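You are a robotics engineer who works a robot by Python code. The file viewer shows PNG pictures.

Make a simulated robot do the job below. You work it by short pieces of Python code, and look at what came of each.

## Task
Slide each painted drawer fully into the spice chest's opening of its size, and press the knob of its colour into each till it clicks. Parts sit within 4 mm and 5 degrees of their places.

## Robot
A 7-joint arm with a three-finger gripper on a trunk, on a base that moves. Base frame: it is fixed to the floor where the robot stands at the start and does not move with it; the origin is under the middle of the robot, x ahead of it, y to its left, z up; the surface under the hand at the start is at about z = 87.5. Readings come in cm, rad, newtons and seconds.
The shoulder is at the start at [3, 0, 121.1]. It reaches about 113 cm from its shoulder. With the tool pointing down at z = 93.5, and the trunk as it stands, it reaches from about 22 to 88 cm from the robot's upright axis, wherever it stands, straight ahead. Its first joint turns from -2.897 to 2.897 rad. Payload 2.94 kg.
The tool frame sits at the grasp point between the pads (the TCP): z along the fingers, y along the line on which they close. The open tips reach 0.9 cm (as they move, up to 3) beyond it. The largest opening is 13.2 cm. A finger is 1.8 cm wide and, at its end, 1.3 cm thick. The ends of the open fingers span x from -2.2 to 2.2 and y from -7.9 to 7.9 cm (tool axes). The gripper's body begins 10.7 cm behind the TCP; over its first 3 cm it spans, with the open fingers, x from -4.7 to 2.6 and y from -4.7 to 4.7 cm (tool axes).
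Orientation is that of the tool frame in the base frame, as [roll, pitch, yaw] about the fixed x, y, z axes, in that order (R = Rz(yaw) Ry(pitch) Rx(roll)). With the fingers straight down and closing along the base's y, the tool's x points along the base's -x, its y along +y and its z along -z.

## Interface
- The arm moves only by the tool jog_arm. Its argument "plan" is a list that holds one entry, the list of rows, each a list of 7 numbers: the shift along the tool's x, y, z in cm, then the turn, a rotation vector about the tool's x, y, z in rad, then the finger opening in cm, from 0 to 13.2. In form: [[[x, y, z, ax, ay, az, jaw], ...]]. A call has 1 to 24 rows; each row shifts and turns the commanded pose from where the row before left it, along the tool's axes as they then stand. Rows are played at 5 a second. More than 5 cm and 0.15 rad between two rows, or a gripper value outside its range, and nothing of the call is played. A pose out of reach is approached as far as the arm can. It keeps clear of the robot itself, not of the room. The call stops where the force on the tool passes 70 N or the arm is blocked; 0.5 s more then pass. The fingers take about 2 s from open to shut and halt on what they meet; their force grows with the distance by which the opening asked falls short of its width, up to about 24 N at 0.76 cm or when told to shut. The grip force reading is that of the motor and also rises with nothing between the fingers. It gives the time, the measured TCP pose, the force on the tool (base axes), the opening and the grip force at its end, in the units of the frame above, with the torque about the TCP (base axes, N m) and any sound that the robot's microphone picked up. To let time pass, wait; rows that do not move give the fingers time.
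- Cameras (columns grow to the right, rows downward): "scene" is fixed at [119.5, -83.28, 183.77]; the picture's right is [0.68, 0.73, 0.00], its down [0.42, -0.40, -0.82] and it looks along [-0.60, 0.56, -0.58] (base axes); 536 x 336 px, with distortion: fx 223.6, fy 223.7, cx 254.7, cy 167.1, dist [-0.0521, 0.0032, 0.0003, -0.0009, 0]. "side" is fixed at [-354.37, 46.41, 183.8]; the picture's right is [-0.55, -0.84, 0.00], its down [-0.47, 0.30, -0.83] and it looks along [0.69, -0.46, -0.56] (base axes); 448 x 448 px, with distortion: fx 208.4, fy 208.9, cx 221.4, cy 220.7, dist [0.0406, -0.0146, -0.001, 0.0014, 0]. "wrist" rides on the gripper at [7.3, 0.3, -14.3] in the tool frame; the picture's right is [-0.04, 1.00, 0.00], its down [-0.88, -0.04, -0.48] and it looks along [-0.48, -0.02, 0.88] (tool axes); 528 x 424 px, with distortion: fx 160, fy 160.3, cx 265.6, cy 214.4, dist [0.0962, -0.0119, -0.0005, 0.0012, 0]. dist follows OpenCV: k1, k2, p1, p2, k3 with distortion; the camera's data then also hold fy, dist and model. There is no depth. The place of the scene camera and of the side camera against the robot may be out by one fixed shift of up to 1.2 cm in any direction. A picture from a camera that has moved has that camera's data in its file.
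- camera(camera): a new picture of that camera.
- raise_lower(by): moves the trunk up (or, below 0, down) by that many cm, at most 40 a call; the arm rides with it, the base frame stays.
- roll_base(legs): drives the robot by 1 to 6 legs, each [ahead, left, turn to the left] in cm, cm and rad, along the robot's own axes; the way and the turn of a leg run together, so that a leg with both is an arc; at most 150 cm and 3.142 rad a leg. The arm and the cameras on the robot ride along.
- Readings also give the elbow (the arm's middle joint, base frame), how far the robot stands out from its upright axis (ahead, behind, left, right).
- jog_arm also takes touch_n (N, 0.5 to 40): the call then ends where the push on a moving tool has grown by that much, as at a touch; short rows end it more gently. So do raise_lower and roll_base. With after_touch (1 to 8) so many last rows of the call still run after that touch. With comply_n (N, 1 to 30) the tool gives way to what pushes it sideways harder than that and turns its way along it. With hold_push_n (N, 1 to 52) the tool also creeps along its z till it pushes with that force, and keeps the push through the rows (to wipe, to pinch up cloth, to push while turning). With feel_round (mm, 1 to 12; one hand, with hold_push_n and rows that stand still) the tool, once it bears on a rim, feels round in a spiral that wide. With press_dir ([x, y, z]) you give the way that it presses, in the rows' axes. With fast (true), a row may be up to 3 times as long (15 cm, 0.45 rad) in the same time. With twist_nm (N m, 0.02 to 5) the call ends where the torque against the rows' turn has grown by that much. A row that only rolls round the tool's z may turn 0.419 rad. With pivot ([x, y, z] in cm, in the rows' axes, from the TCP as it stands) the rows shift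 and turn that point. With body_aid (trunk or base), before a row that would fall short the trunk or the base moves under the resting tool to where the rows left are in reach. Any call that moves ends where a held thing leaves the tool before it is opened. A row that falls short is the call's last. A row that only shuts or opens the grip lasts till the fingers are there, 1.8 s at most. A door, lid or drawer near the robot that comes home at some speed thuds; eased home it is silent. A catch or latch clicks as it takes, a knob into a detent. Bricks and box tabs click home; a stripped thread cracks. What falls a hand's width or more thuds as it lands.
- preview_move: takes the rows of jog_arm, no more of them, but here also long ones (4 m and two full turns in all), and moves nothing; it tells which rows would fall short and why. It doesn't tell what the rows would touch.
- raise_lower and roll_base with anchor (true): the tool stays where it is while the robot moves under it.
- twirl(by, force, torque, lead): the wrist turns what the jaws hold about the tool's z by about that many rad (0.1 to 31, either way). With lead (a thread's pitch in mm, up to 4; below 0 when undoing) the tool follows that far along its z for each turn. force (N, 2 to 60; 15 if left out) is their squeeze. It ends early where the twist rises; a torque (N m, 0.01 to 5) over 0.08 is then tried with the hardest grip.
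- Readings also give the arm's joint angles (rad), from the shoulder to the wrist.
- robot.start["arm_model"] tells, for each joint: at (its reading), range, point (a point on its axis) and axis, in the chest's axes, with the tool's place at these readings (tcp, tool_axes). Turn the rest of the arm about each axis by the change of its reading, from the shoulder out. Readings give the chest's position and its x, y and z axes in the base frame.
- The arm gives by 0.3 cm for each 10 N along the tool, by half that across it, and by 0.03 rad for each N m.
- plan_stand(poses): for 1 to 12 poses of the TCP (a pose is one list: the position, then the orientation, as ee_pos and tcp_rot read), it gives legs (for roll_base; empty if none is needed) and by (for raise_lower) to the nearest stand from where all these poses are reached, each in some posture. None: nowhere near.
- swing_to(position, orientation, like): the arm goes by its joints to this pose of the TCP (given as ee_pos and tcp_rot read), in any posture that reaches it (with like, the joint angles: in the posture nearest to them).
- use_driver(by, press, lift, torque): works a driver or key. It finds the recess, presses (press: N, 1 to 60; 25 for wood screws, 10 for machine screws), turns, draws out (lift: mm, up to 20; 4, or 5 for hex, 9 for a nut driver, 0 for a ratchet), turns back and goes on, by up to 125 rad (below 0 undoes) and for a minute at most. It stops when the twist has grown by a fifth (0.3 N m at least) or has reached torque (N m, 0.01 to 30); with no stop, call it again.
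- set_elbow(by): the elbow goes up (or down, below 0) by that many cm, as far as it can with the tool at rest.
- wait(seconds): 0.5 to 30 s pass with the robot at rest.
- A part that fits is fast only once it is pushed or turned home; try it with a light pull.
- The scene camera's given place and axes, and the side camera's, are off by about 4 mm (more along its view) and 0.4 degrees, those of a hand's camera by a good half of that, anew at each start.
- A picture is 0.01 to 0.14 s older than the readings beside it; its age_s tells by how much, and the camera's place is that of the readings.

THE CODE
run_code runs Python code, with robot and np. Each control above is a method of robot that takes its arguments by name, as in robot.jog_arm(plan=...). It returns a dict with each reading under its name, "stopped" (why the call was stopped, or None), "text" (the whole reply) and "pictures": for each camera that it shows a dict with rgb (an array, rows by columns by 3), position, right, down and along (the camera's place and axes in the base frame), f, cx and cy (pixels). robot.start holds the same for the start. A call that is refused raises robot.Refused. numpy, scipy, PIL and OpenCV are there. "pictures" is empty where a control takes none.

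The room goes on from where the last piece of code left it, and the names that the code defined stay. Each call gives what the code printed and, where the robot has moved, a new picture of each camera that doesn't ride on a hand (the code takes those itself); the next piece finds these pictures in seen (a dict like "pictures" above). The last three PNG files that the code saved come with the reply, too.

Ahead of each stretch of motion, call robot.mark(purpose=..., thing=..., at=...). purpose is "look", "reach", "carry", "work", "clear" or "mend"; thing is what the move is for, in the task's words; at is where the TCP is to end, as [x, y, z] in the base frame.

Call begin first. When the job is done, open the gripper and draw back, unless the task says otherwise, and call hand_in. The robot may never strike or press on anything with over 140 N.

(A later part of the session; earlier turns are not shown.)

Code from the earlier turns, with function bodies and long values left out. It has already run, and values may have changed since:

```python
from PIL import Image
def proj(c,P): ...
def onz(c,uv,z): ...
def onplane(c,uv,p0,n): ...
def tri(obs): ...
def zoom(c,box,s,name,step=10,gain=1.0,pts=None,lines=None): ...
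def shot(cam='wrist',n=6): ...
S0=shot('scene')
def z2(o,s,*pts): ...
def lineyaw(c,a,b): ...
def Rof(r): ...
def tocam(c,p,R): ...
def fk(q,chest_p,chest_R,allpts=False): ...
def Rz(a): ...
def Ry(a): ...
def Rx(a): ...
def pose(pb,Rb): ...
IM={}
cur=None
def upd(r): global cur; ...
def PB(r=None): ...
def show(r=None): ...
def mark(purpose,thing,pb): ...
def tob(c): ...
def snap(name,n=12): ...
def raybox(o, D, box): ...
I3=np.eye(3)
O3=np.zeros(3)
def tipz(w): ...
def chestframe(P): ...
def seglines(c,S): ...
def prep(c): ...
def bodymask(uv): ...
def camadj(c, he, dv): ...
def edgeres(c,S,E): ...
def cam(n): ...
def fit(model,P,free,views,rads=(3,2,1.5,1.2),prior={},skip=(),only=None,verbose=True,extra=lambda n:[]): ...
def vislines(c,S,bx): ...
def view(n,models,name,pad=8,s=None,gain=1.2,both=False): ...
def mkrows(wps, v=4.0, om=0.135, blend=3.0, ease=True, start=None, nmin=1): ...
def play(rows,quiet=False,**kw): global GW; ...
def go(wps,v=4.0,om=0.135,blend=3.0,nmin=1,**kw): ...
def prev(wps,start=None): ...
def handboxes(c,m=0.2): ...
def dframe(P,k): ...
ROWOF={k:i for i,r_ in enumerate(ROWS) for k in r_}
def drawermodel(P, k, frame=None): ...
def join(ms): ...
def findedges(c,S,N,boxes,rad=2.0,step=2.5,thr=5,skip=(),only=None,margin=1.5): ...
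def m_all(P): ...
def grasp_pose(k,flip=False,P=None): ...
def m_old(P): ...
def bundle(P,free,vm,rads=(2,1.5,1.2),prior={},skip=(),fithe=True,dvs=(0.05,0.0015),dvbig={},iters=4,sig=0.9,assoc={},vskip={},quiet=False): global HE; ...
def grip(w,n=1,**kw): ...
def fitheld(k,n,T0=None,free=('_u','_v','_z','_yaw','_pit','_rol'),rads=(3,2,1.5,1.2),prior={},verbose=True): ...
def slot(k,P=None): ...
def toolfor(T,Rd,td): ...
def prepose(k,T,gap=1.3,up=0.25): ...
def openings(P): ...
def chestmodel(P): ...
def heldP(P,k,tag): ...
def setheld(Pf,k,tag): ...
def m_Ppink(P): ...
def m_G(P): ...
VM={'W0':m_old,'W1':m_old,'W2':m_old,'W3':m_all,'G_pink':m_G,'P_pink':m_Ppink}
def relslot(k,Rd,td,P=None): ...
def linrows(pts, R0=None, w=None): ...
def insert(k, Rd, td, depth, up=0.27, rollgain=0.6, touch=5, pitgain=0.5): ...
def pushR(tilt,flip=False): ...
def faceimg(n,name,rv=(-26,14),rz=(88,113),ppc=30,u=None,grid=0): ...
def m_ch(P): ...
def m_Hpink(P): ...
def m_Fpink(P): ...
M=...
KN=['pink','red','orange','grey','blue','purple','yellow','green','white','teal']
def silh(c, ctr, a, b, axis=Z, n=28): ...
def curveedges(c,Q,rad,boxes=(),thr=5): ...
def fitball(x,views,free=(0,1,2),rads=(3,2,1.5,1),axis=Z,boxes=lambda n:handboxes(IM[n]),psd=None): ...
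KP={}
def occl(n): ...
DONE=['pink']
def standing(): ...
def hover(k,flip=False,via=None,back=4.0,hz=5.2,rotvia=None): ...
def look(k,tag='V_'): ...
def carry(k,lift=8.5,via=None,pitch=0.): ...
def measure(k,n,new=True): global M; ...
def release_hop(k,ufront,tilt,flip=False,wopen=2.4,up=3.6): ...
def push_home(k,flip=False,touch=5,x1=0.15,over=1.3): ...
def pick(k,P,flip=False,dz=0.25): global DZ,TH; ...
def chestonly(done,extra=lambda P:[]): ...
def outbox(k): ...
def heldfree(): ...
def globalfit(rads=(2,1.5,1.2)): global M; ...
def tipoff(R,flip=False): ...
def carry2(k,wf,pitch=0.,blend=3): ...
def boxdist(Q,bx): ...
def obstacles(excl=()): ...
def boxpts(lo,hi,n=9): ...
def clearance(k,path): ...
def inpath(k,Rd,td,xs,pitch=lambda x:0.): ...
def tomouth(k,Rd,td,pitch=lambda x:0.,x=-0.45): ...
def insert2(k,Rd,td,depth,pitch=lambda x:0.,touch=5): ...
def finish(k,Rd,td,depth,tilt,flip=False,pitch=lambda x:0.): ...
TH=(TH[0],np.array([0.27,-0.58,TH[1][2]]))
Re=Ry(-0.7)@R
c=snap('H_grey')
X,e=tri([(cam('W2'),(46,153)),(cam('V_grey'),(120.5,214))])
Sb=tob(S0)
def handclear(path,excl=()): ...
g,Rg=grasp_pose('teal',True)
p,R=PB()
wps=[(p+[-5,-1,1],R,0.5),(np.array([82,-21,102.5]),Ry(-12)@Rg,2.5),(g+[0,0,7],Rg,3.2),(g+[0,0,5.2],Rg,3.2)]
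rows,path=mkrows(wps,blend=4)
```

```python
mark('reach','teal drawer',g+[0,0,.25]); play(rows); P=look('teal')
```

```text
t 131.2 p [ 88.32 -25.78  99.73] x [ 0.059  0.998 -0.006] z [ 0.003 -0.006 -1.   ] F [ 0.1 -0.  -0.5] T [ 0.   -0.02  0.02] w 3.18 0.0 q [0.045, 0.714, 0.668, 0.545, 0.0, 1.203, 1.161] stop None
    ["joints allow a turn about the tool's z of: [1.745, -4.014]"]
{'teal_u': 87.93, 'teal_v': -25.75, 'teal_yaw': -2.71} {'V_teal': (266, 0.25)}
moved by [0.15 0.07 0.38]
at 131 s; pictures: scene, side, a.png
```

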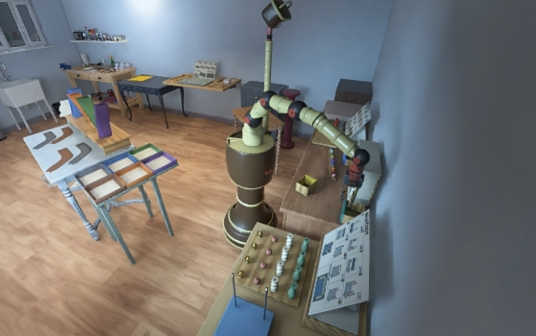

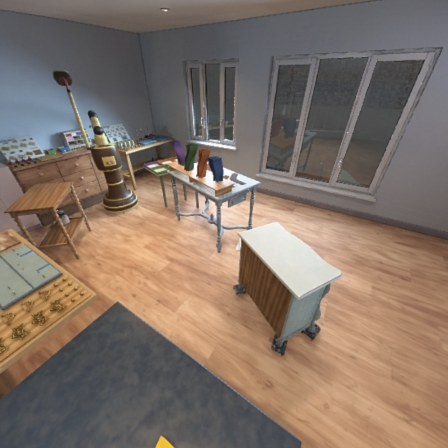

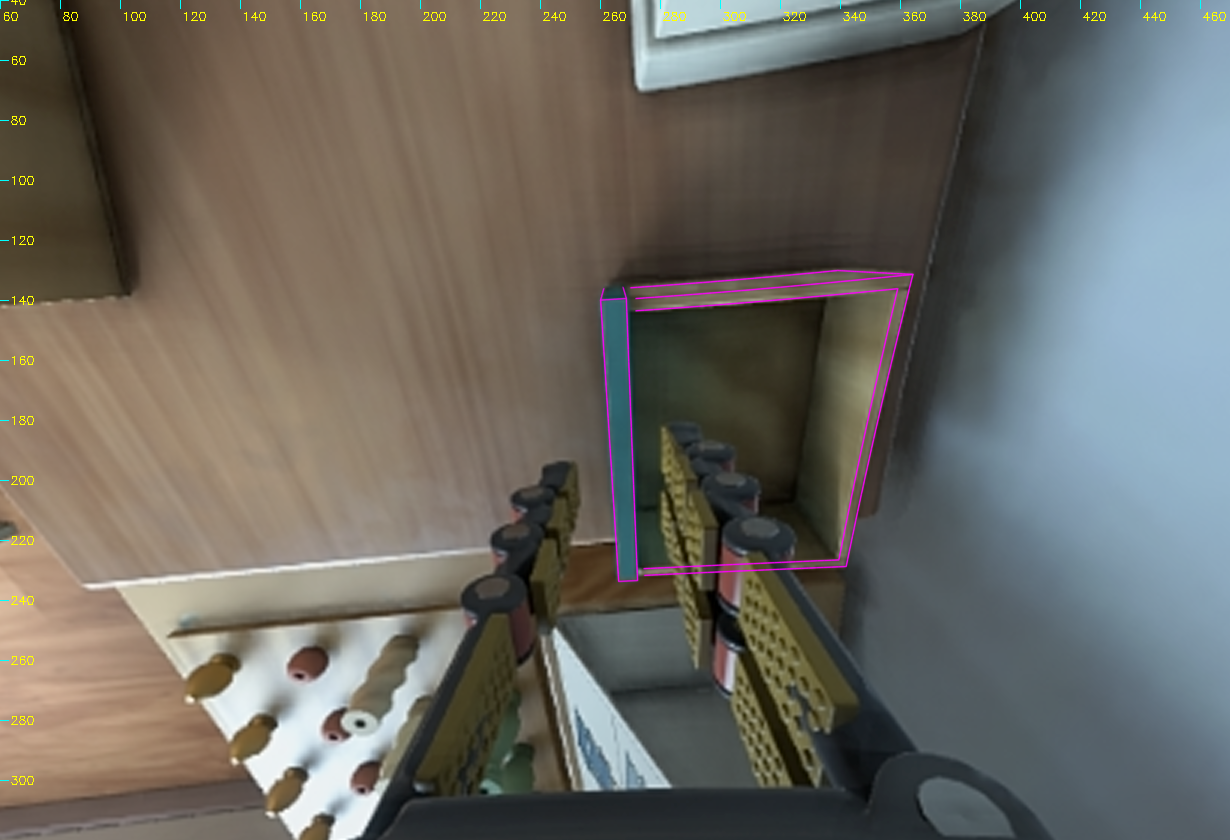

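```python
def occl(n):
    b=handboxes(IM[n]); c=IM[n]
    if n[:2] in('P_','I_','G_','Q_'):
        k=n[2:]; w=M[k+'_w']/2+.3; fl=k in('orange','purple','grey','teal')
        b=b+[(c['R'],c['p'],[-w,-0.8 if fl else -10.8,0],[w,10.8 if fl else 0.8,M['dh%d'%ROWOF[k]]+.8])]
    if n[:2]=='H_': b=b+outbox(n[2:])(M)
    return b
vs=[n for n in IM if n not in('W0','W1','W2')]
for k in KN:
    x=KP[k].copy(); x[2]=91.0; x[3]=1.15; x[4]=1.0
    x,e,n=fitball(x,vs,free=range(5),boxes=occl,rads=(3,2.5,2,1.5,1.2)); KP[k]=x; print(k,np.round(x,2),round(e,2),n)
ims=[]
for n,bx in(('V_grey',(380,120,480,190)),('V_red',(55,130,155,200)),('G_red',(40,140,140,210)),('G_white',(40,170,140,240))):
    c=cam(n); ims.append(zoom(c,bx,6,None,gain=1.2,lines=[proj(c,silh(c,x[:3],x[3],x[4])) for x in KP.values()]))
Image.fromarray(np.vstack([np.hstack(ims[:2]),np.hstack(ims[2:])])).save('b.png')
pick('teal',P,flip=True)
```

```text
pink [79.69  6.83 90.73  1.16  0.92] 0.22 855
red [79.09 10.8  90.72  1.17  0.93] 0.17 690
orange [78.46 14.74 90.73  1.17  0.9 ] 0.2 579
grey [77.85 18.69 90.71  1.19  0.91] 0.23 474
blue [77.21 22.61 90.75  1.18  0.85] 0.26 429
purple [76.59 26.55 90.74  1.17  0.89] 0.27 322
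yellow [75.97 30.5  90.78  1.19  0.86] 0.32 223
green [75.32 34.32 90.81  1.11  0.9 ] 0.35 171
white [74.81 38.43 90.69  1.19  0.86] 0.46 113
teal [73.75 41.97 91.    1.15  1.  ] -1 0
t 134.0 p [ 88.4  -25.64  94.63] x [0.048 0.999 0.003] z [-0.004  0.003 -1.   ] F [-0.8  0.7 -0.8] T [-0.03  0.03 -0.01] w 1.0 23.8 q [0.047, 0.778, 0.674, 0.536, 0.003, 1.152, 1.15] stop None
    ['mean force: [0.23, -0.07, -0.03]', "joints allow a turn about the tool's z of: [1.745, -4.014]"]
{'teal_u': 87.85, 'teal_v': -25.77, 'teal_yaw': -2.62} {'G_teal': (286, 0.34)}
in hand [-0.18 -0.52  7.04] [ 0.002  1.    -0.005]
at 134 s; pictures: scene, side, b.png
```

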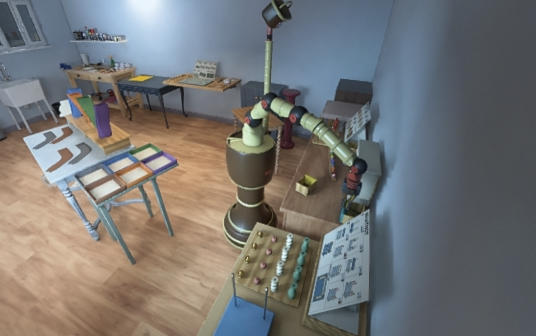

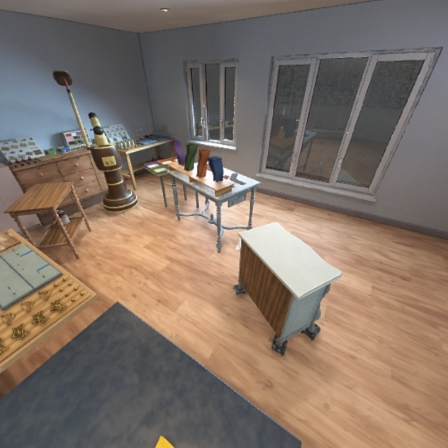

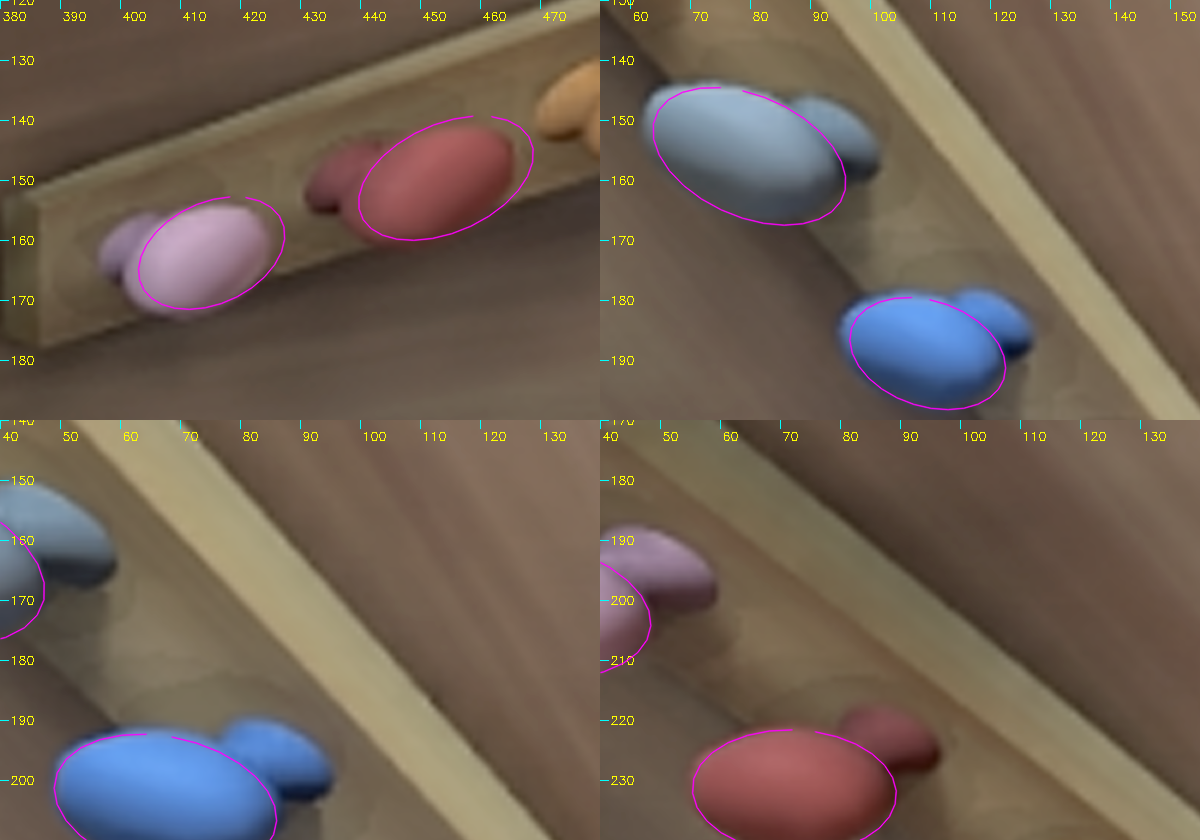

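```python
KP['teal'][:3]=[74.1,42.35,90.75]
Rd,td=carry2('teal',lambda p,R,pp,Rp:[(p+[-0.5,0,4.0],R),(np.array([75.5,-24,101]),Ry(-4)@Rp),(np.array([76,10,101.5]),Rp),(np.array([77,pp[1],pp[2]+0.9]),Rp)],pitch=4.,blend=4)
```

```text
least clearance {'knob red': 0.3, 'knob orange': 0.4, 'knob grey': 0.5, 'knob blue': 0.5}
t 137.9 p [79.33 16.34 99.61] x [0.002 1.    0.005] z [-0.074  0.005 -0.997] F [-0.2 -0.4 -1.9] T [-0.01  0.06  0.  ] w 1.0 23.4 q [-0.525, 0.211, 0.932, 1.063, 0.016, 1.0, 1.67] stop None
    ["joints allow a turn about the tool's z of: [1.222, -4.538]"]
Pteal_u=78.12(0.03) Pteal_v=16.27(0.06) Pteal_z=92.58(0.05) Pteal_yaw=-0.33(0.13) Pteal_pit=4.34(0.25) Pteal_rol=0.09(0.14) teal_w=12.41(0.10)
P_teal 445 med 0.16 [-0.2   0.02 -0.08] [ 1.5 -1.5 -0.7]
rear gap 1.44  side clear R 0.23 L 0.20  below 0.25/0.27 above 0.35/0.33  front off v 0.05 z 1.10 ypr [-0.15  4.34  0.09]
at 138 s; pictures: scene, side, a.png
```

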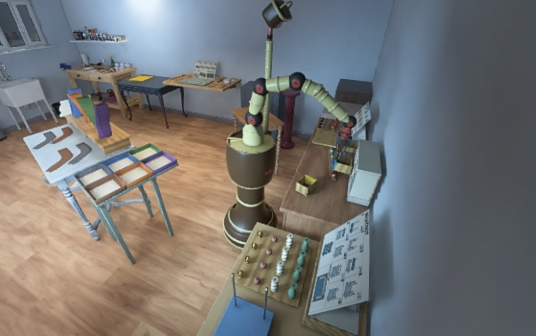

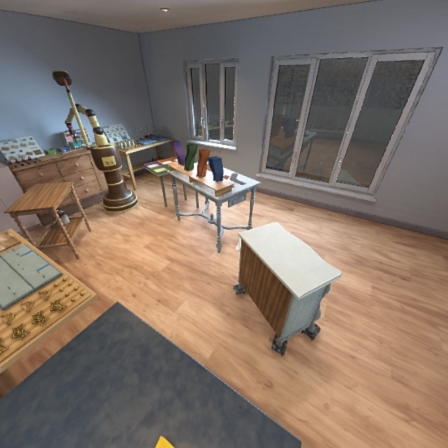

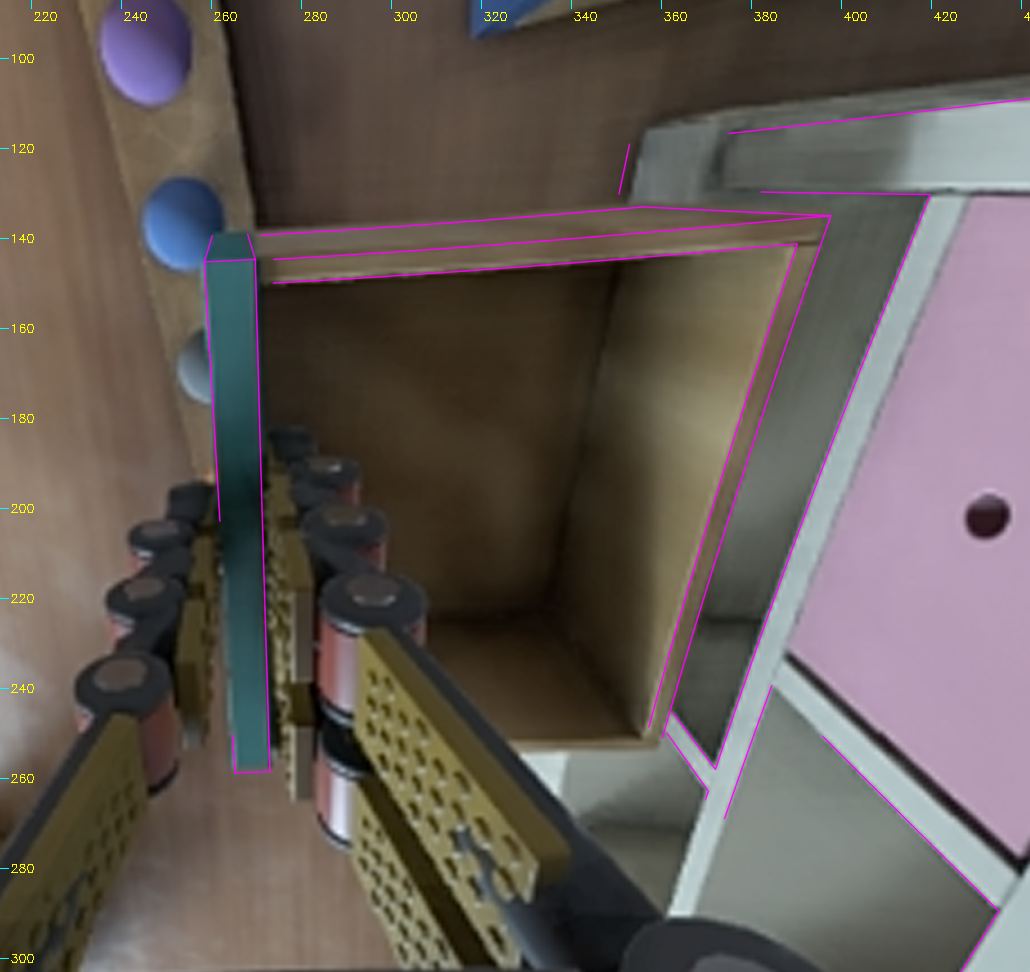

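```python
def finish(k,Rd,td,depth,tilt,flip=False,pitch=lambda x:0.,touch=7):
    r,T=insert2(k,Rd,td,depth,pitch,touch)
    c=snap('I_'+k); zoom(c,(130,90,400,300),3,'a.png',step=20,gain=1.1)
    F=np.linalg.norm(r['wrist_force'])
    if r['stopped'] or F>7: print('check!'); return False
    p,R=PB(); uf=p[0]-0.55-(0.35 if ROWOF[k]==0 else 0)
    release_hop(k,uf,tilt,flip)
    if cur['stopped']: return False
    c=snap('H_'+k); zoom(c,(130,90,400,300),3,'c.png',step=20,gain=1.1); push_home(k,flip); return True
finish('teal',Rd,td,5.1,35,flip=True,pitch=lambda x:np.interp(x,[0.55,4.8],[4.2,-3.0]))
```

```text
end [85.35 16.29 98.44]
t 141.4 p [85.15 16.43 98.38] x [0.001 1.    0.001] z [ 0.058  0.001 -0.998] F [ 0.   0.  -0.7] T [0.01 0.08 0.01] w 1.0 23.4 q [-0.524, 0.278, 0.956, 0.939, -0.005, 0.906, 1.679] stop None
    ["joints allow a turn about the tool's z of: [1.222, -4.538]"]
t 144.5 p [80.51 15.99 97.51] x [-0.002  1.     0.006] z [ 0.573  0.006 -0.82 ] F [ 0.1 -0.6 -0.5] T [-0.   -0.03  0.  ] w 0.01 18.6 q [-0.553, -0.302, 1.464, 1.222, -0.443, 0.162, 2.121] stop None
    ["joints allow a turn about the tool's z of: [1.047, -6.283]"]
t 149.1 p [88.67 15.9  97.34] x [-0.     1.     0.006] z [ 0.57   0.005 -0.822] F [-0.8 -0.1  0.2] T [ 0.03  0.02 -0.01] w 0.01 18.9 q [-0.534, -0.005, 1.274, 1.077, -0.3, 0.195, 1.962] stop stopped in row 13: the force on the tool changed by as much as was asked; the commanded pose now lies on the row's line, as far along as the tool got
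    ["joints allow a turn about the tool's z of: [1.047, -6.283]", "stopped in row 13: the force on the tool changed by as much as was asked; the commanded pose now lies on the row's line, as far along as the tool got"]
tip vs face [ 0.54 -0.27  3.97]
at 149 s; pictures: scene, side, a.png, c.png, b.png
```

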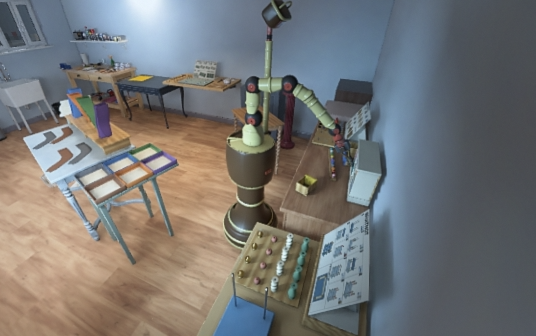

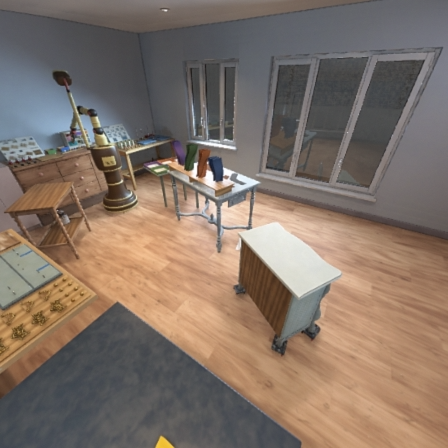

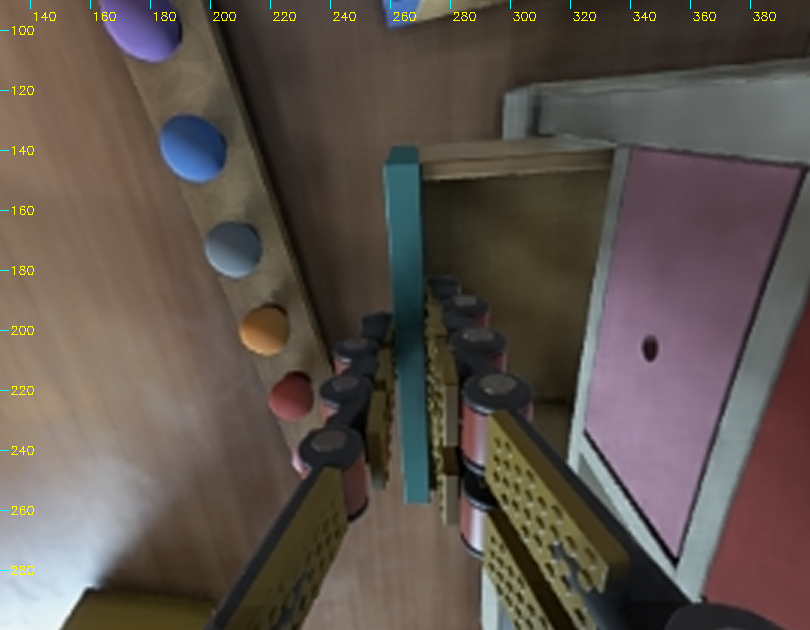

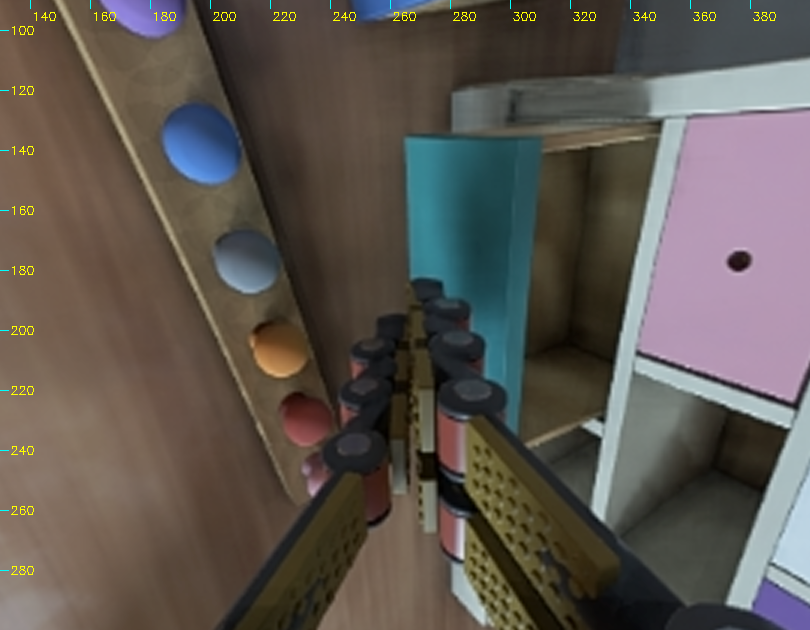

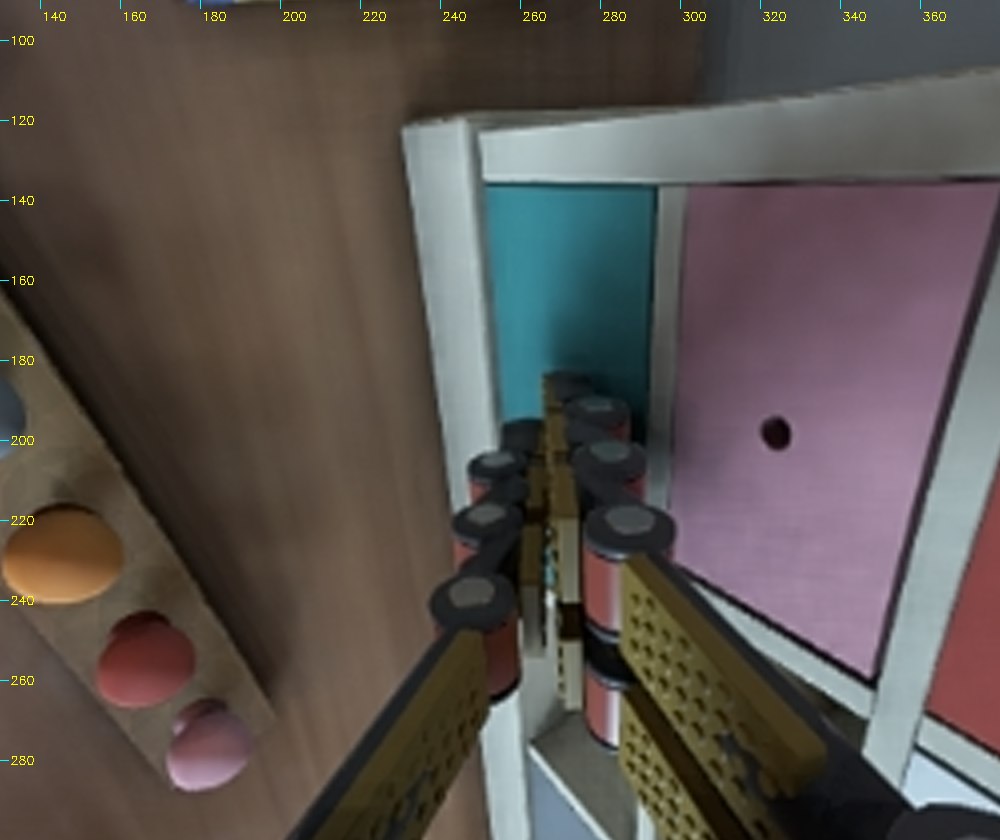

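```python
DONE.append('teal')
g,Rg=grasp_pose('blue',True); p,R=PB()
wps=[(p+[-5,0.5,1],R,0.5),(np.array([82.5,29,101]),Ry(-6)@Rg,2.8),(g+[0,0,7],Rg,3.2),(g+[0,0,5.2],Rg,3.2)]
rows,path=mkrows(wps,blend=4); hc=handclear(path[2:]); print(hc); assert min(hc.values())>1.5
mark('reach','blue drawer',g+[0,0,.25]); play(rows); P=look('blue')
zoom(IM['V_blue'],(0,0,528,340),2.4,'b.png',step=20,gain=1.1,lines=vislines(cam('V_blue'),*join([drawermodel(P,k) for k in standing()])[::2]));
```

```text
{'blue': 2.3, 'cornice': 2.4, 'chest': 3.9, 'knob orange': 5.4}
t 151.5 p [84.77 32.91 98.14] x [-0.119  0.993 -0.007] z [ 0.004 -0.007 -1.   ] F [-0.7  0.6 -0.4] T [-0.01 -0.04  0.02] w 3.22 0.0 q [-0.761, 0.44, 0.846, 0.82, -0.007, 1.026, 1.796] stop None
    ["joints allow a turn about the tool's z of: [1.222, -4.712]"]
{'blue_u': 84.53, 'blue_v': 32.73, 'blue_yaw': 7.09} {'V_blue': (266, 0.23)}
moved by [ 0.03 -0.    0.11]
at 152 s; pictures: scene, side, a.png, b.png
```

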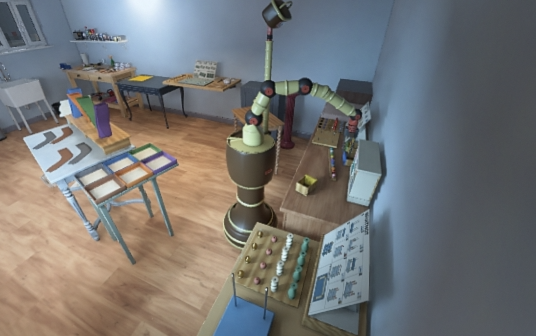

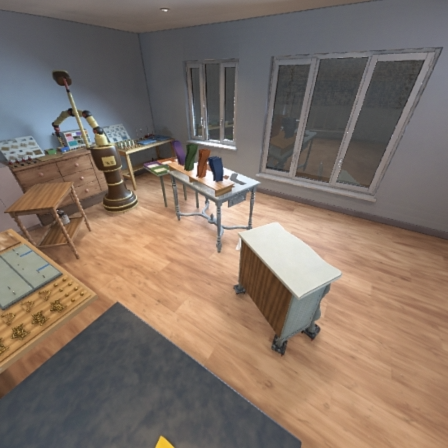

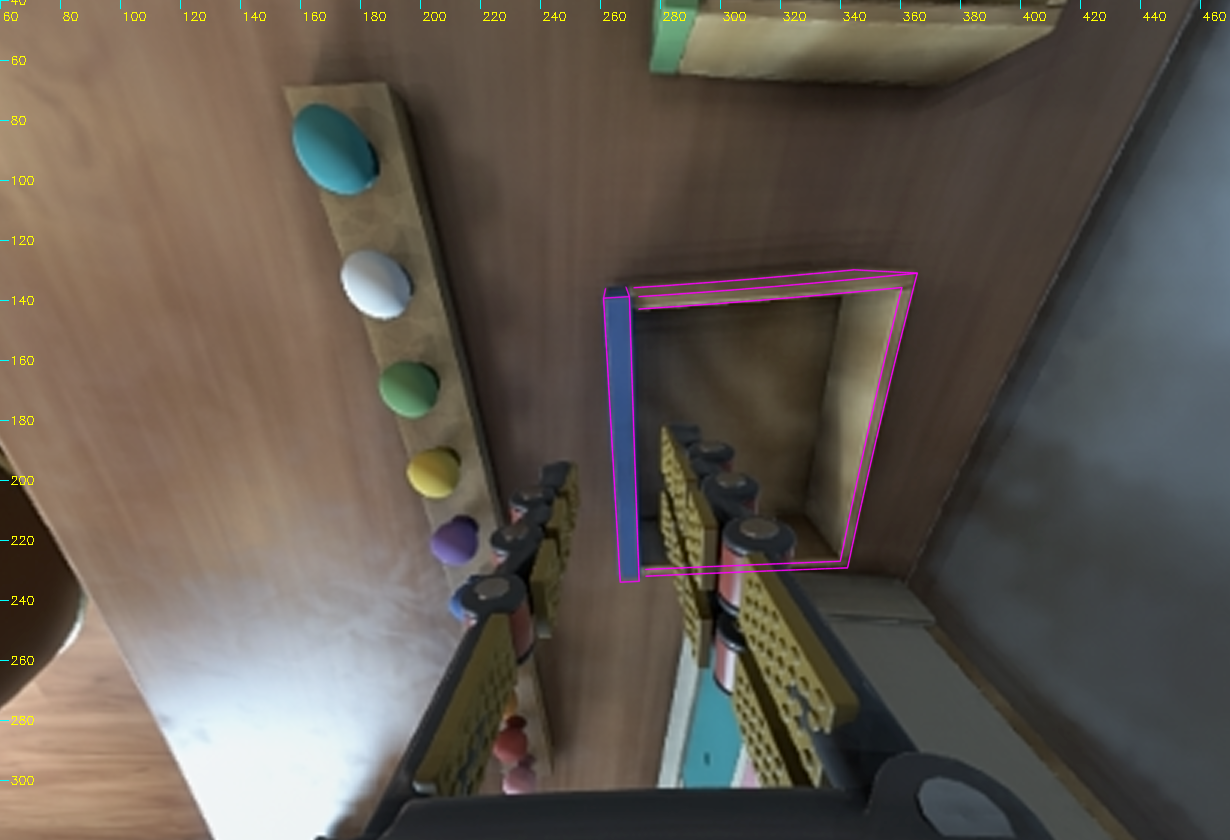

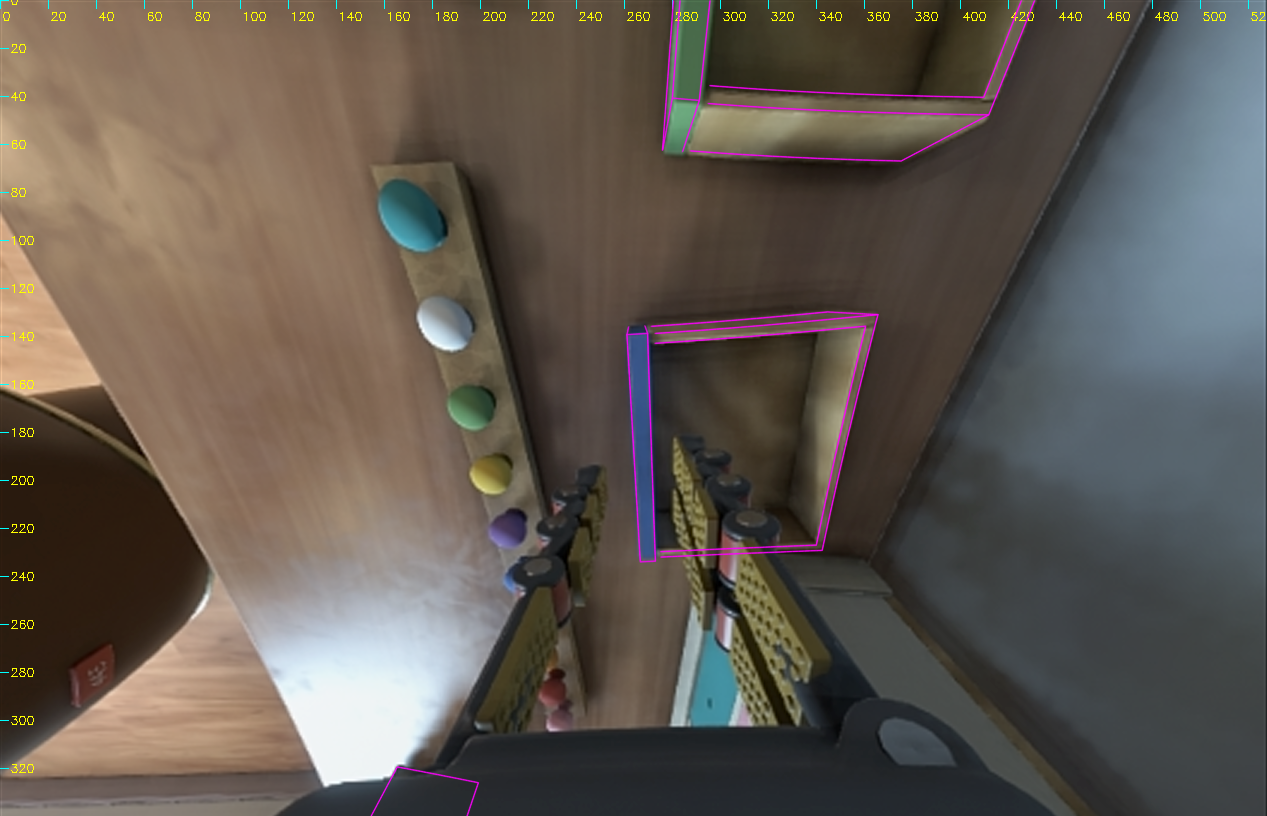

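```python
pick('blue',P,flip=True)
TH=(TH[0],np.array([TH[1][0],-0.55,TH[1][2]]))
Rd,td=carry2('blue',lambda p,R,pp,Rp:[(p+[0,0.3,7.5],R),(np.array([75,32.5,103]),Rp),(np.array([75.5,pp[1]+3,pp[2]]),Rp)],blend=3.5)
```

```text
t 154.3 p [85.26 32.65 93.24] x [-0.119  0.993  0.003] z [-0.001  0.003 -1.   ] F [ 0.2 -0.6  0.7] T [-0.02 -0.01  0.01] w 1.01 24.0 q [-0.752, 0.513, 0.855, 0.799, 0.003, 0.969, 1.782] stop None
    ['mean force: [-0.05, 0.09, -0.04]', "joints allow a turn about the tool's z of: [1.222, -4.712]"]
{'blue_u': 84.51, 'blue_v': 32.75, 'blue_yaw': 7.12} {'G_blue': (197, 0.25)}
in hand [ 0.17 -0.73  5.59] [ 0.005  1.    -0.001]
least clearance {'chest': 1.4, 'plinth': 2.7, 'cornice': 3.5, 'knob purple': 4.6}
t 158.7 p [ 79.04  -5.14 105.27] x [0.002 1.    0.004] z [ 0.001  0.004 -1.   ] F [-1.  -0.3 -1.5] T [-0.03  0.08 -0.01] w 1.01 24.4 q [-0.18, 0.152, 0.869, 1.107, 0.003, 1.011, 1.328] stop None
    ["joints allow a turn about the tool's z of: [1.571, -4.189]"]
Pblue_u=78.44(0.03) Pblue_v=-5.13(0.06) Pblue_z=99.64(0.05) Pblue_yaw=0.38(0.13) Pblue_pit=0.53(0.27) Pblue_rol=0.14(0.13) blue_w=12.51(0.10)
P_blue 461 med 0.16 [-0.22 -0.08 -0.05] [-0.7 -0.3 -0.1]
rear gap 1.24  side clear R 0.13 L 0.23  below 0.13/0.16 above 0.39/0.36  front off v -0.15 z 0.24 ypr [0.56 0.53 0.14]
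at 159 s; pictures: scene, side, a.png
```

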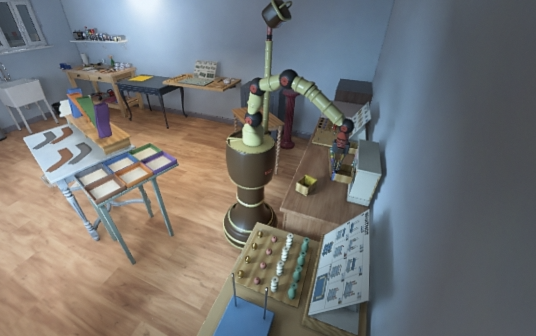

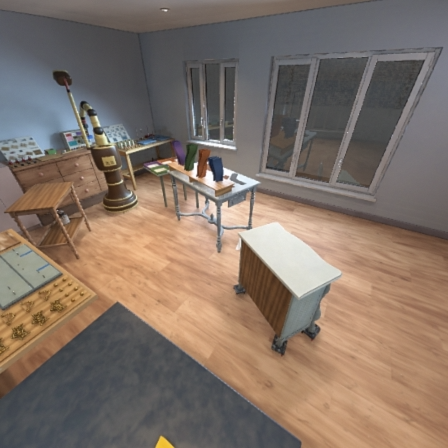

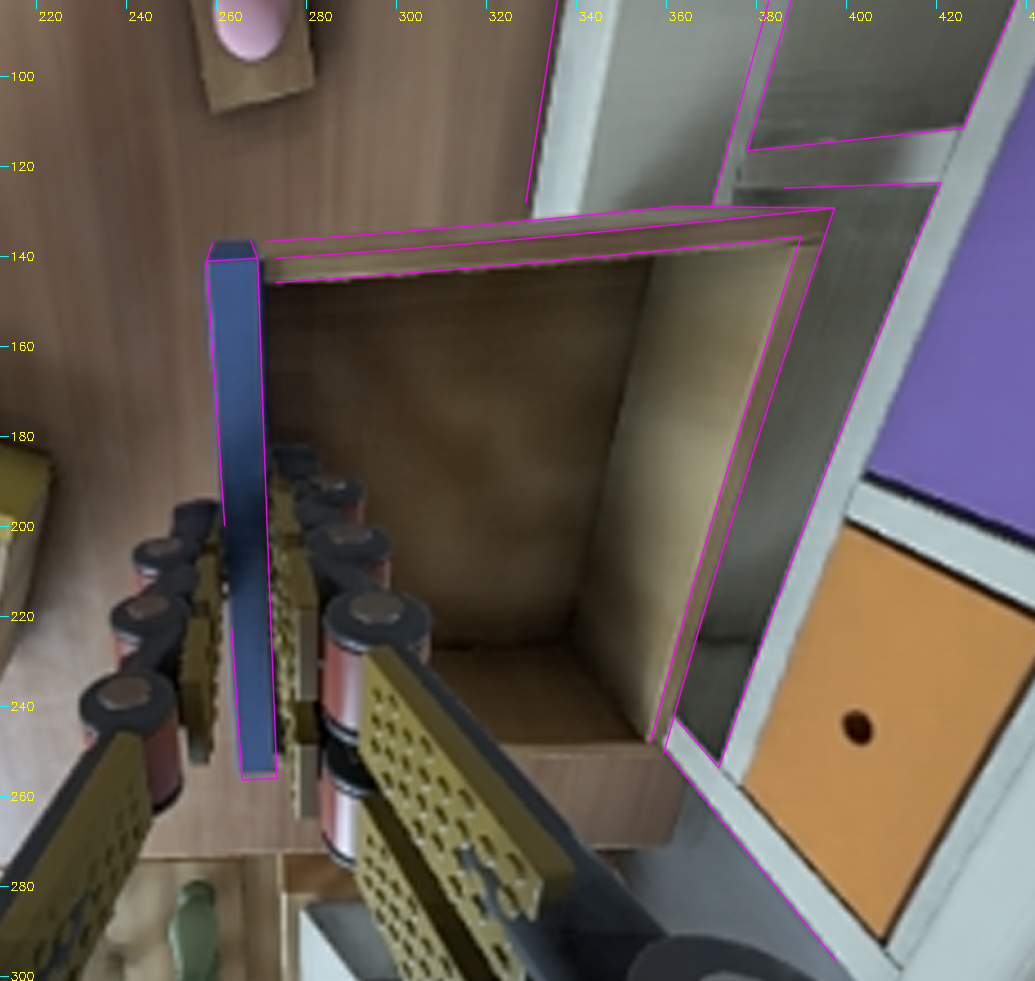

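```python
M['blue_w']=12.42
finish('blue',Rd,td+[0,0.045,0],5.4,35,flip=True)
```

```text
end [ 85.65  -5.05 105.27]
t 163.2 p [ 85.46  -5.   105.48] x [0.017 1.    0.   ] z [ 0.014 -0.    -1.   ] F [-0.2 -0.4 -1.3] T [-0.    0.02  0.02] w 1.01 23.7 q [-0.206, 0.314, 0.824, 0.895, 0.003, 1.091, 1.37] stop None
    ["joints allow a turn about the tool's z of: [1.571, -4.363]"]
t 166.1 p [ 81.11  -5.21 104.04] x [-0.     1.     0.003] z [ 0.573  0.003 -0.819] F [-0.4  0.8  0.5] T [-0.02  0.01  0.01] w 0.01 19.1 q [-0.119, -0.276, 1.309, 1.244, 0.586, 0.321, 0.761] stop None
    ["joints allow a turn about the tool's z of: [3.316, -3.84]"]
t 170.4 p [ 88.53  -4.95 103.96] x [-0.     1.     0.005] z [ 0.573  0.004 -0.82 ] F [-1.7  0.6  0.3] T [-0.01  0.04  0.02] w 0.01 18.8 q [-0.161, -0.026, 1.155, 1.11, 0.473, 0.34, 0.908] stop stopped in row 13: the force on the tool changed by as much as was asked; the commanded pose now lies on the row's line, as far along as the tool got
    ["joints allow a turn about the tool's z of: [2.793, -4.014]", "stopped in row 13: the force on the tool changed by as much as was asked; the commanded pose now lies on the row's line, as far along as the tool got"]
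tip vs face [0.48 0.08 2.68]
at 170 s; pictures: scene, side, a.png, c.png, b.png
```

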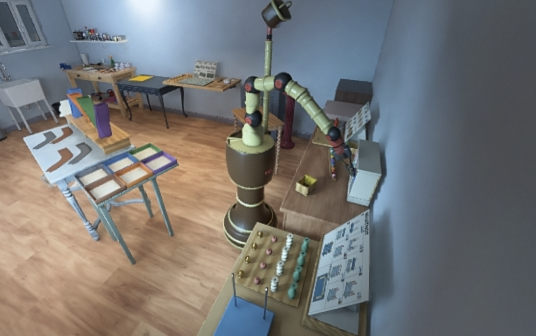

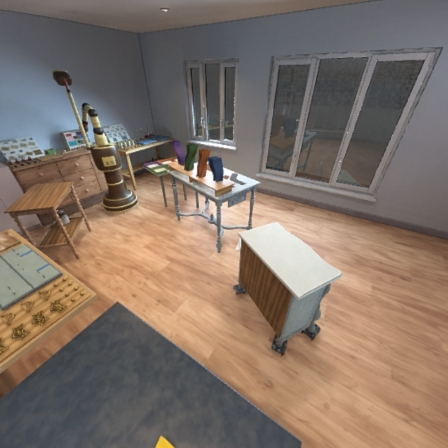

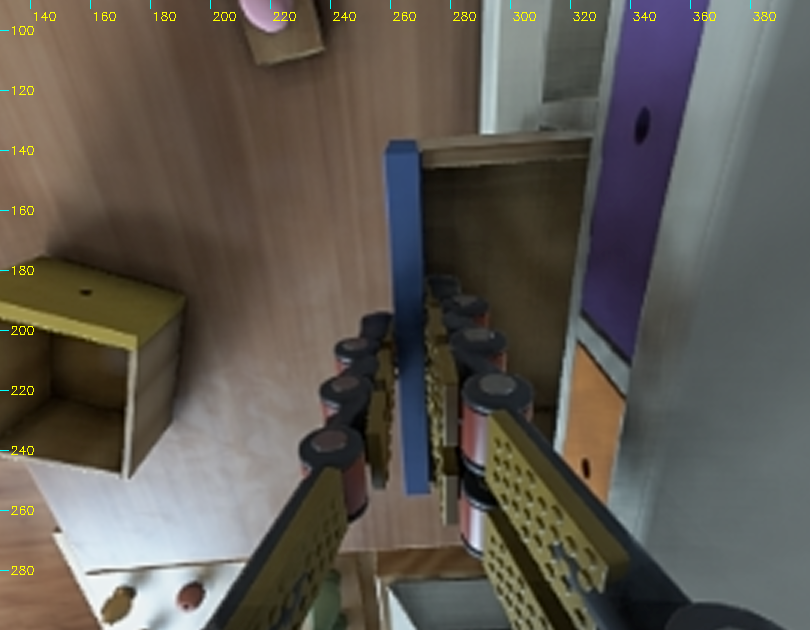

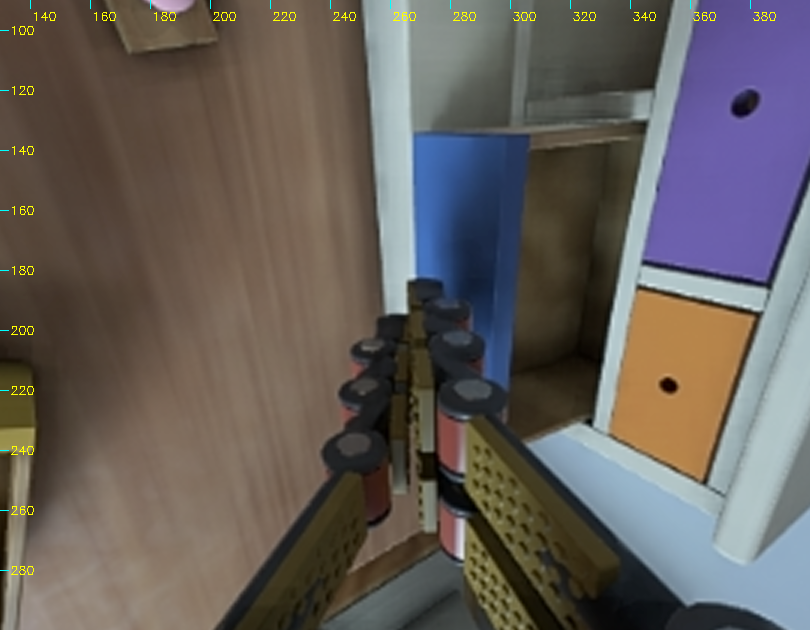

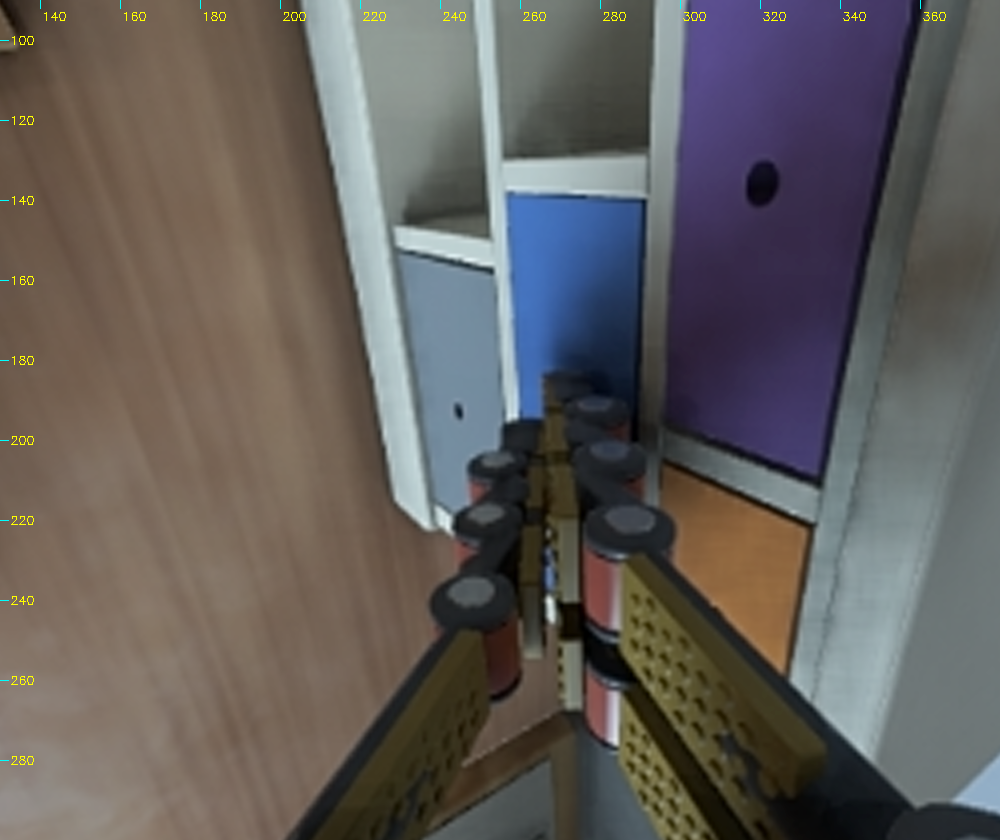

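```python
DONE.append('blue')
P=hover('yellow',back=5)
```

```text
t 173.6 p [65.98 -6.95 99.74] x [-0.934  0.358 -0.004] z [ 0.005  0.001 -1.   ] F [ 0.2  1.6 -0.4] T [-0.    0.02  0.02] w 3.15 0.1 q [-0.086, -0.208, 1.189, 1.312, 0.003, 0.843, 0.03] stop None
    ["joints allow a turn about the tool's z of: [2.967, -2.967]"]
{'yellow_u': 66.01, 'yellow_v': -6.36, 'yellow_yaw': -110.73} {'V_yellow': (217, 0.28)}
moved by [-0.1   0.08  0.19]
at 174 s; pictures: scene, side, a.png
```

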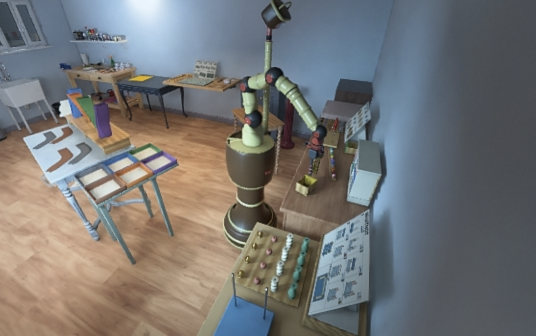

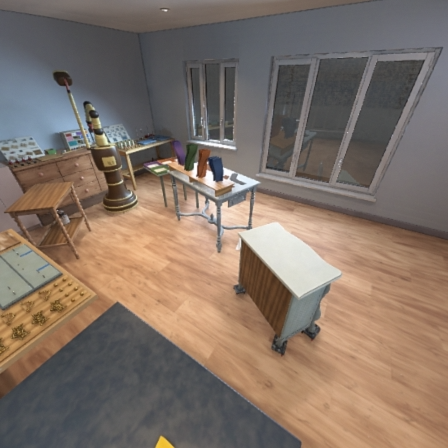

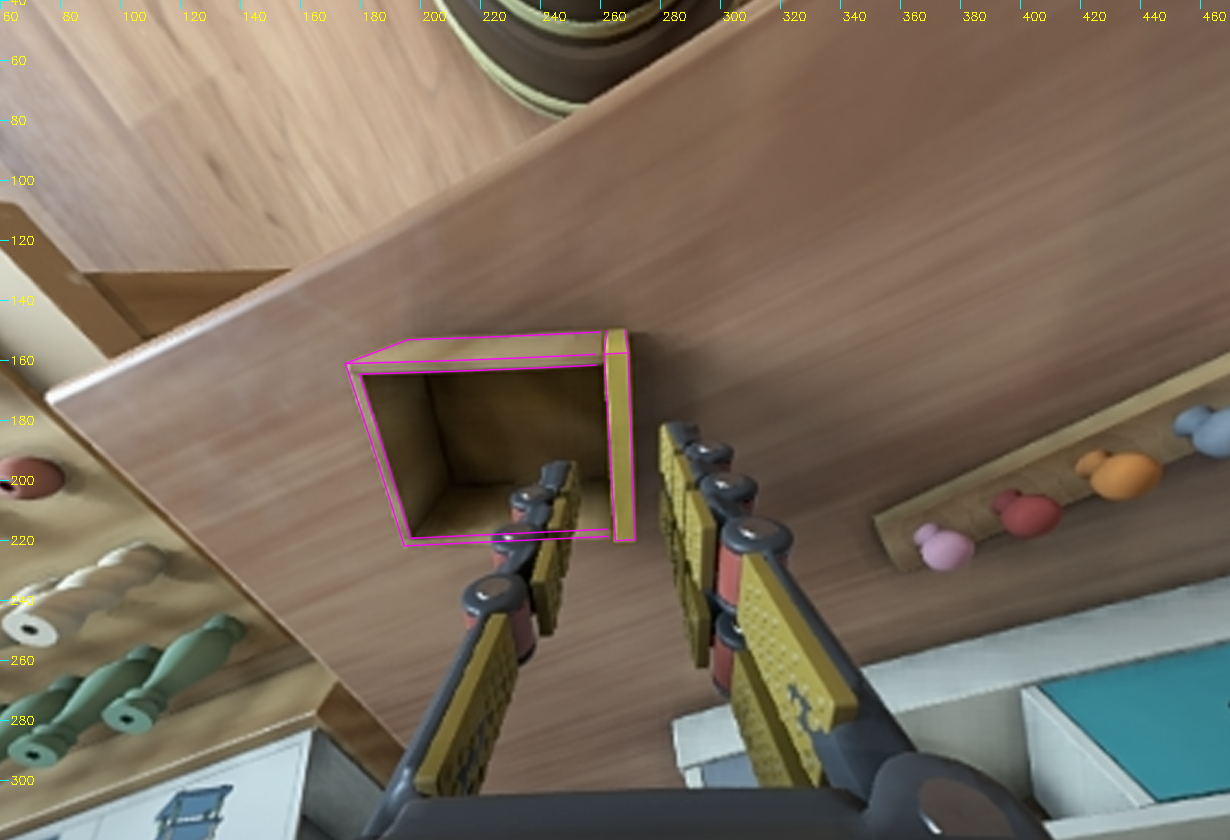

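```python
M['yellow_w']=8.42
pick('yellow',P)
TH=(TH[0],np.array([TH[1][0],0.5,TH[1][2]]))
Rd,td=carry2('yellow',lambda p,R,pp,Rp:[(p+[0.3,0.3,4.0],R),(np.array([71.5,0,101.3]),Rz(-45)@Rp),(np.array([76.5,pp[1],pp[2]+1.1]),Rp)],pitch=4.5,blend=3)
```

```text
t 176.2 p [65.77 -6.8  94.8 ] x [-0.936  0.352  0.007] z [-0.007  0.    -1.   ] F [-0.1 -0.  -0.8] T [ 0.   -0.04  0.  ] w 0.97 24.2 q [-0.089, -0.124, 1.225, 1.295, -0.002, 0.745, 0.028] stop None
    ['mean force: [0.08, -0.22, 0.06]', "joints allow a turn about the tool's z of: [2.967, -2.967]"]
{'yellow_u': 66.16, 'yellow_v': -6.42, 'yellow_yaw': -110.38} {'G_yellow': (232, 0.27)}
in hand [-0.28  0.51  7.1 ] [-0.003 -1.     0.003]
least clearance {'knob pink': 0.4, 'plinth': 0.7, 'chest': 0.9, 'knob red': 1.0}
t 180.3 p [79.62  4.39 99.79] x [-0.012 -1.     0.005] z [-0.069 -0.004 -0.998] F [-0.9 -0.3 -1.1] T [0.   0.01 0.04] w 0.97 24.7 q [-0.34, 0.19, 0.995, 0.998, -0.01, 1.019, -1.635] stop None
    ["joints allow a turn about the tool's z of: [4.538, -1.222]"]
Pyellow_u=78.59(0.03) Pyellow_v=4.43(0.04) Pyellow_z=92.70(0.05) Pyellow_yaw=-0.53(0.17) Pyellow_pit=4.44(0.24) Pyellow_rol=0.05(0.14) yellow_w=8.49(0.03)
P_yellow 362 med 0.16 [-0.07 -0.03 -0.15] [ 0.5 -0.5  1.2]
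rear gap 0.92  side clear R -0.08 L 0.45  below 0.36/0.37 above 0.25/0.24  front off v -0.19 z 1.22 ypr [-0.35  4.44  0.05]
at 180 s; pictures: scene, side, a.png
```

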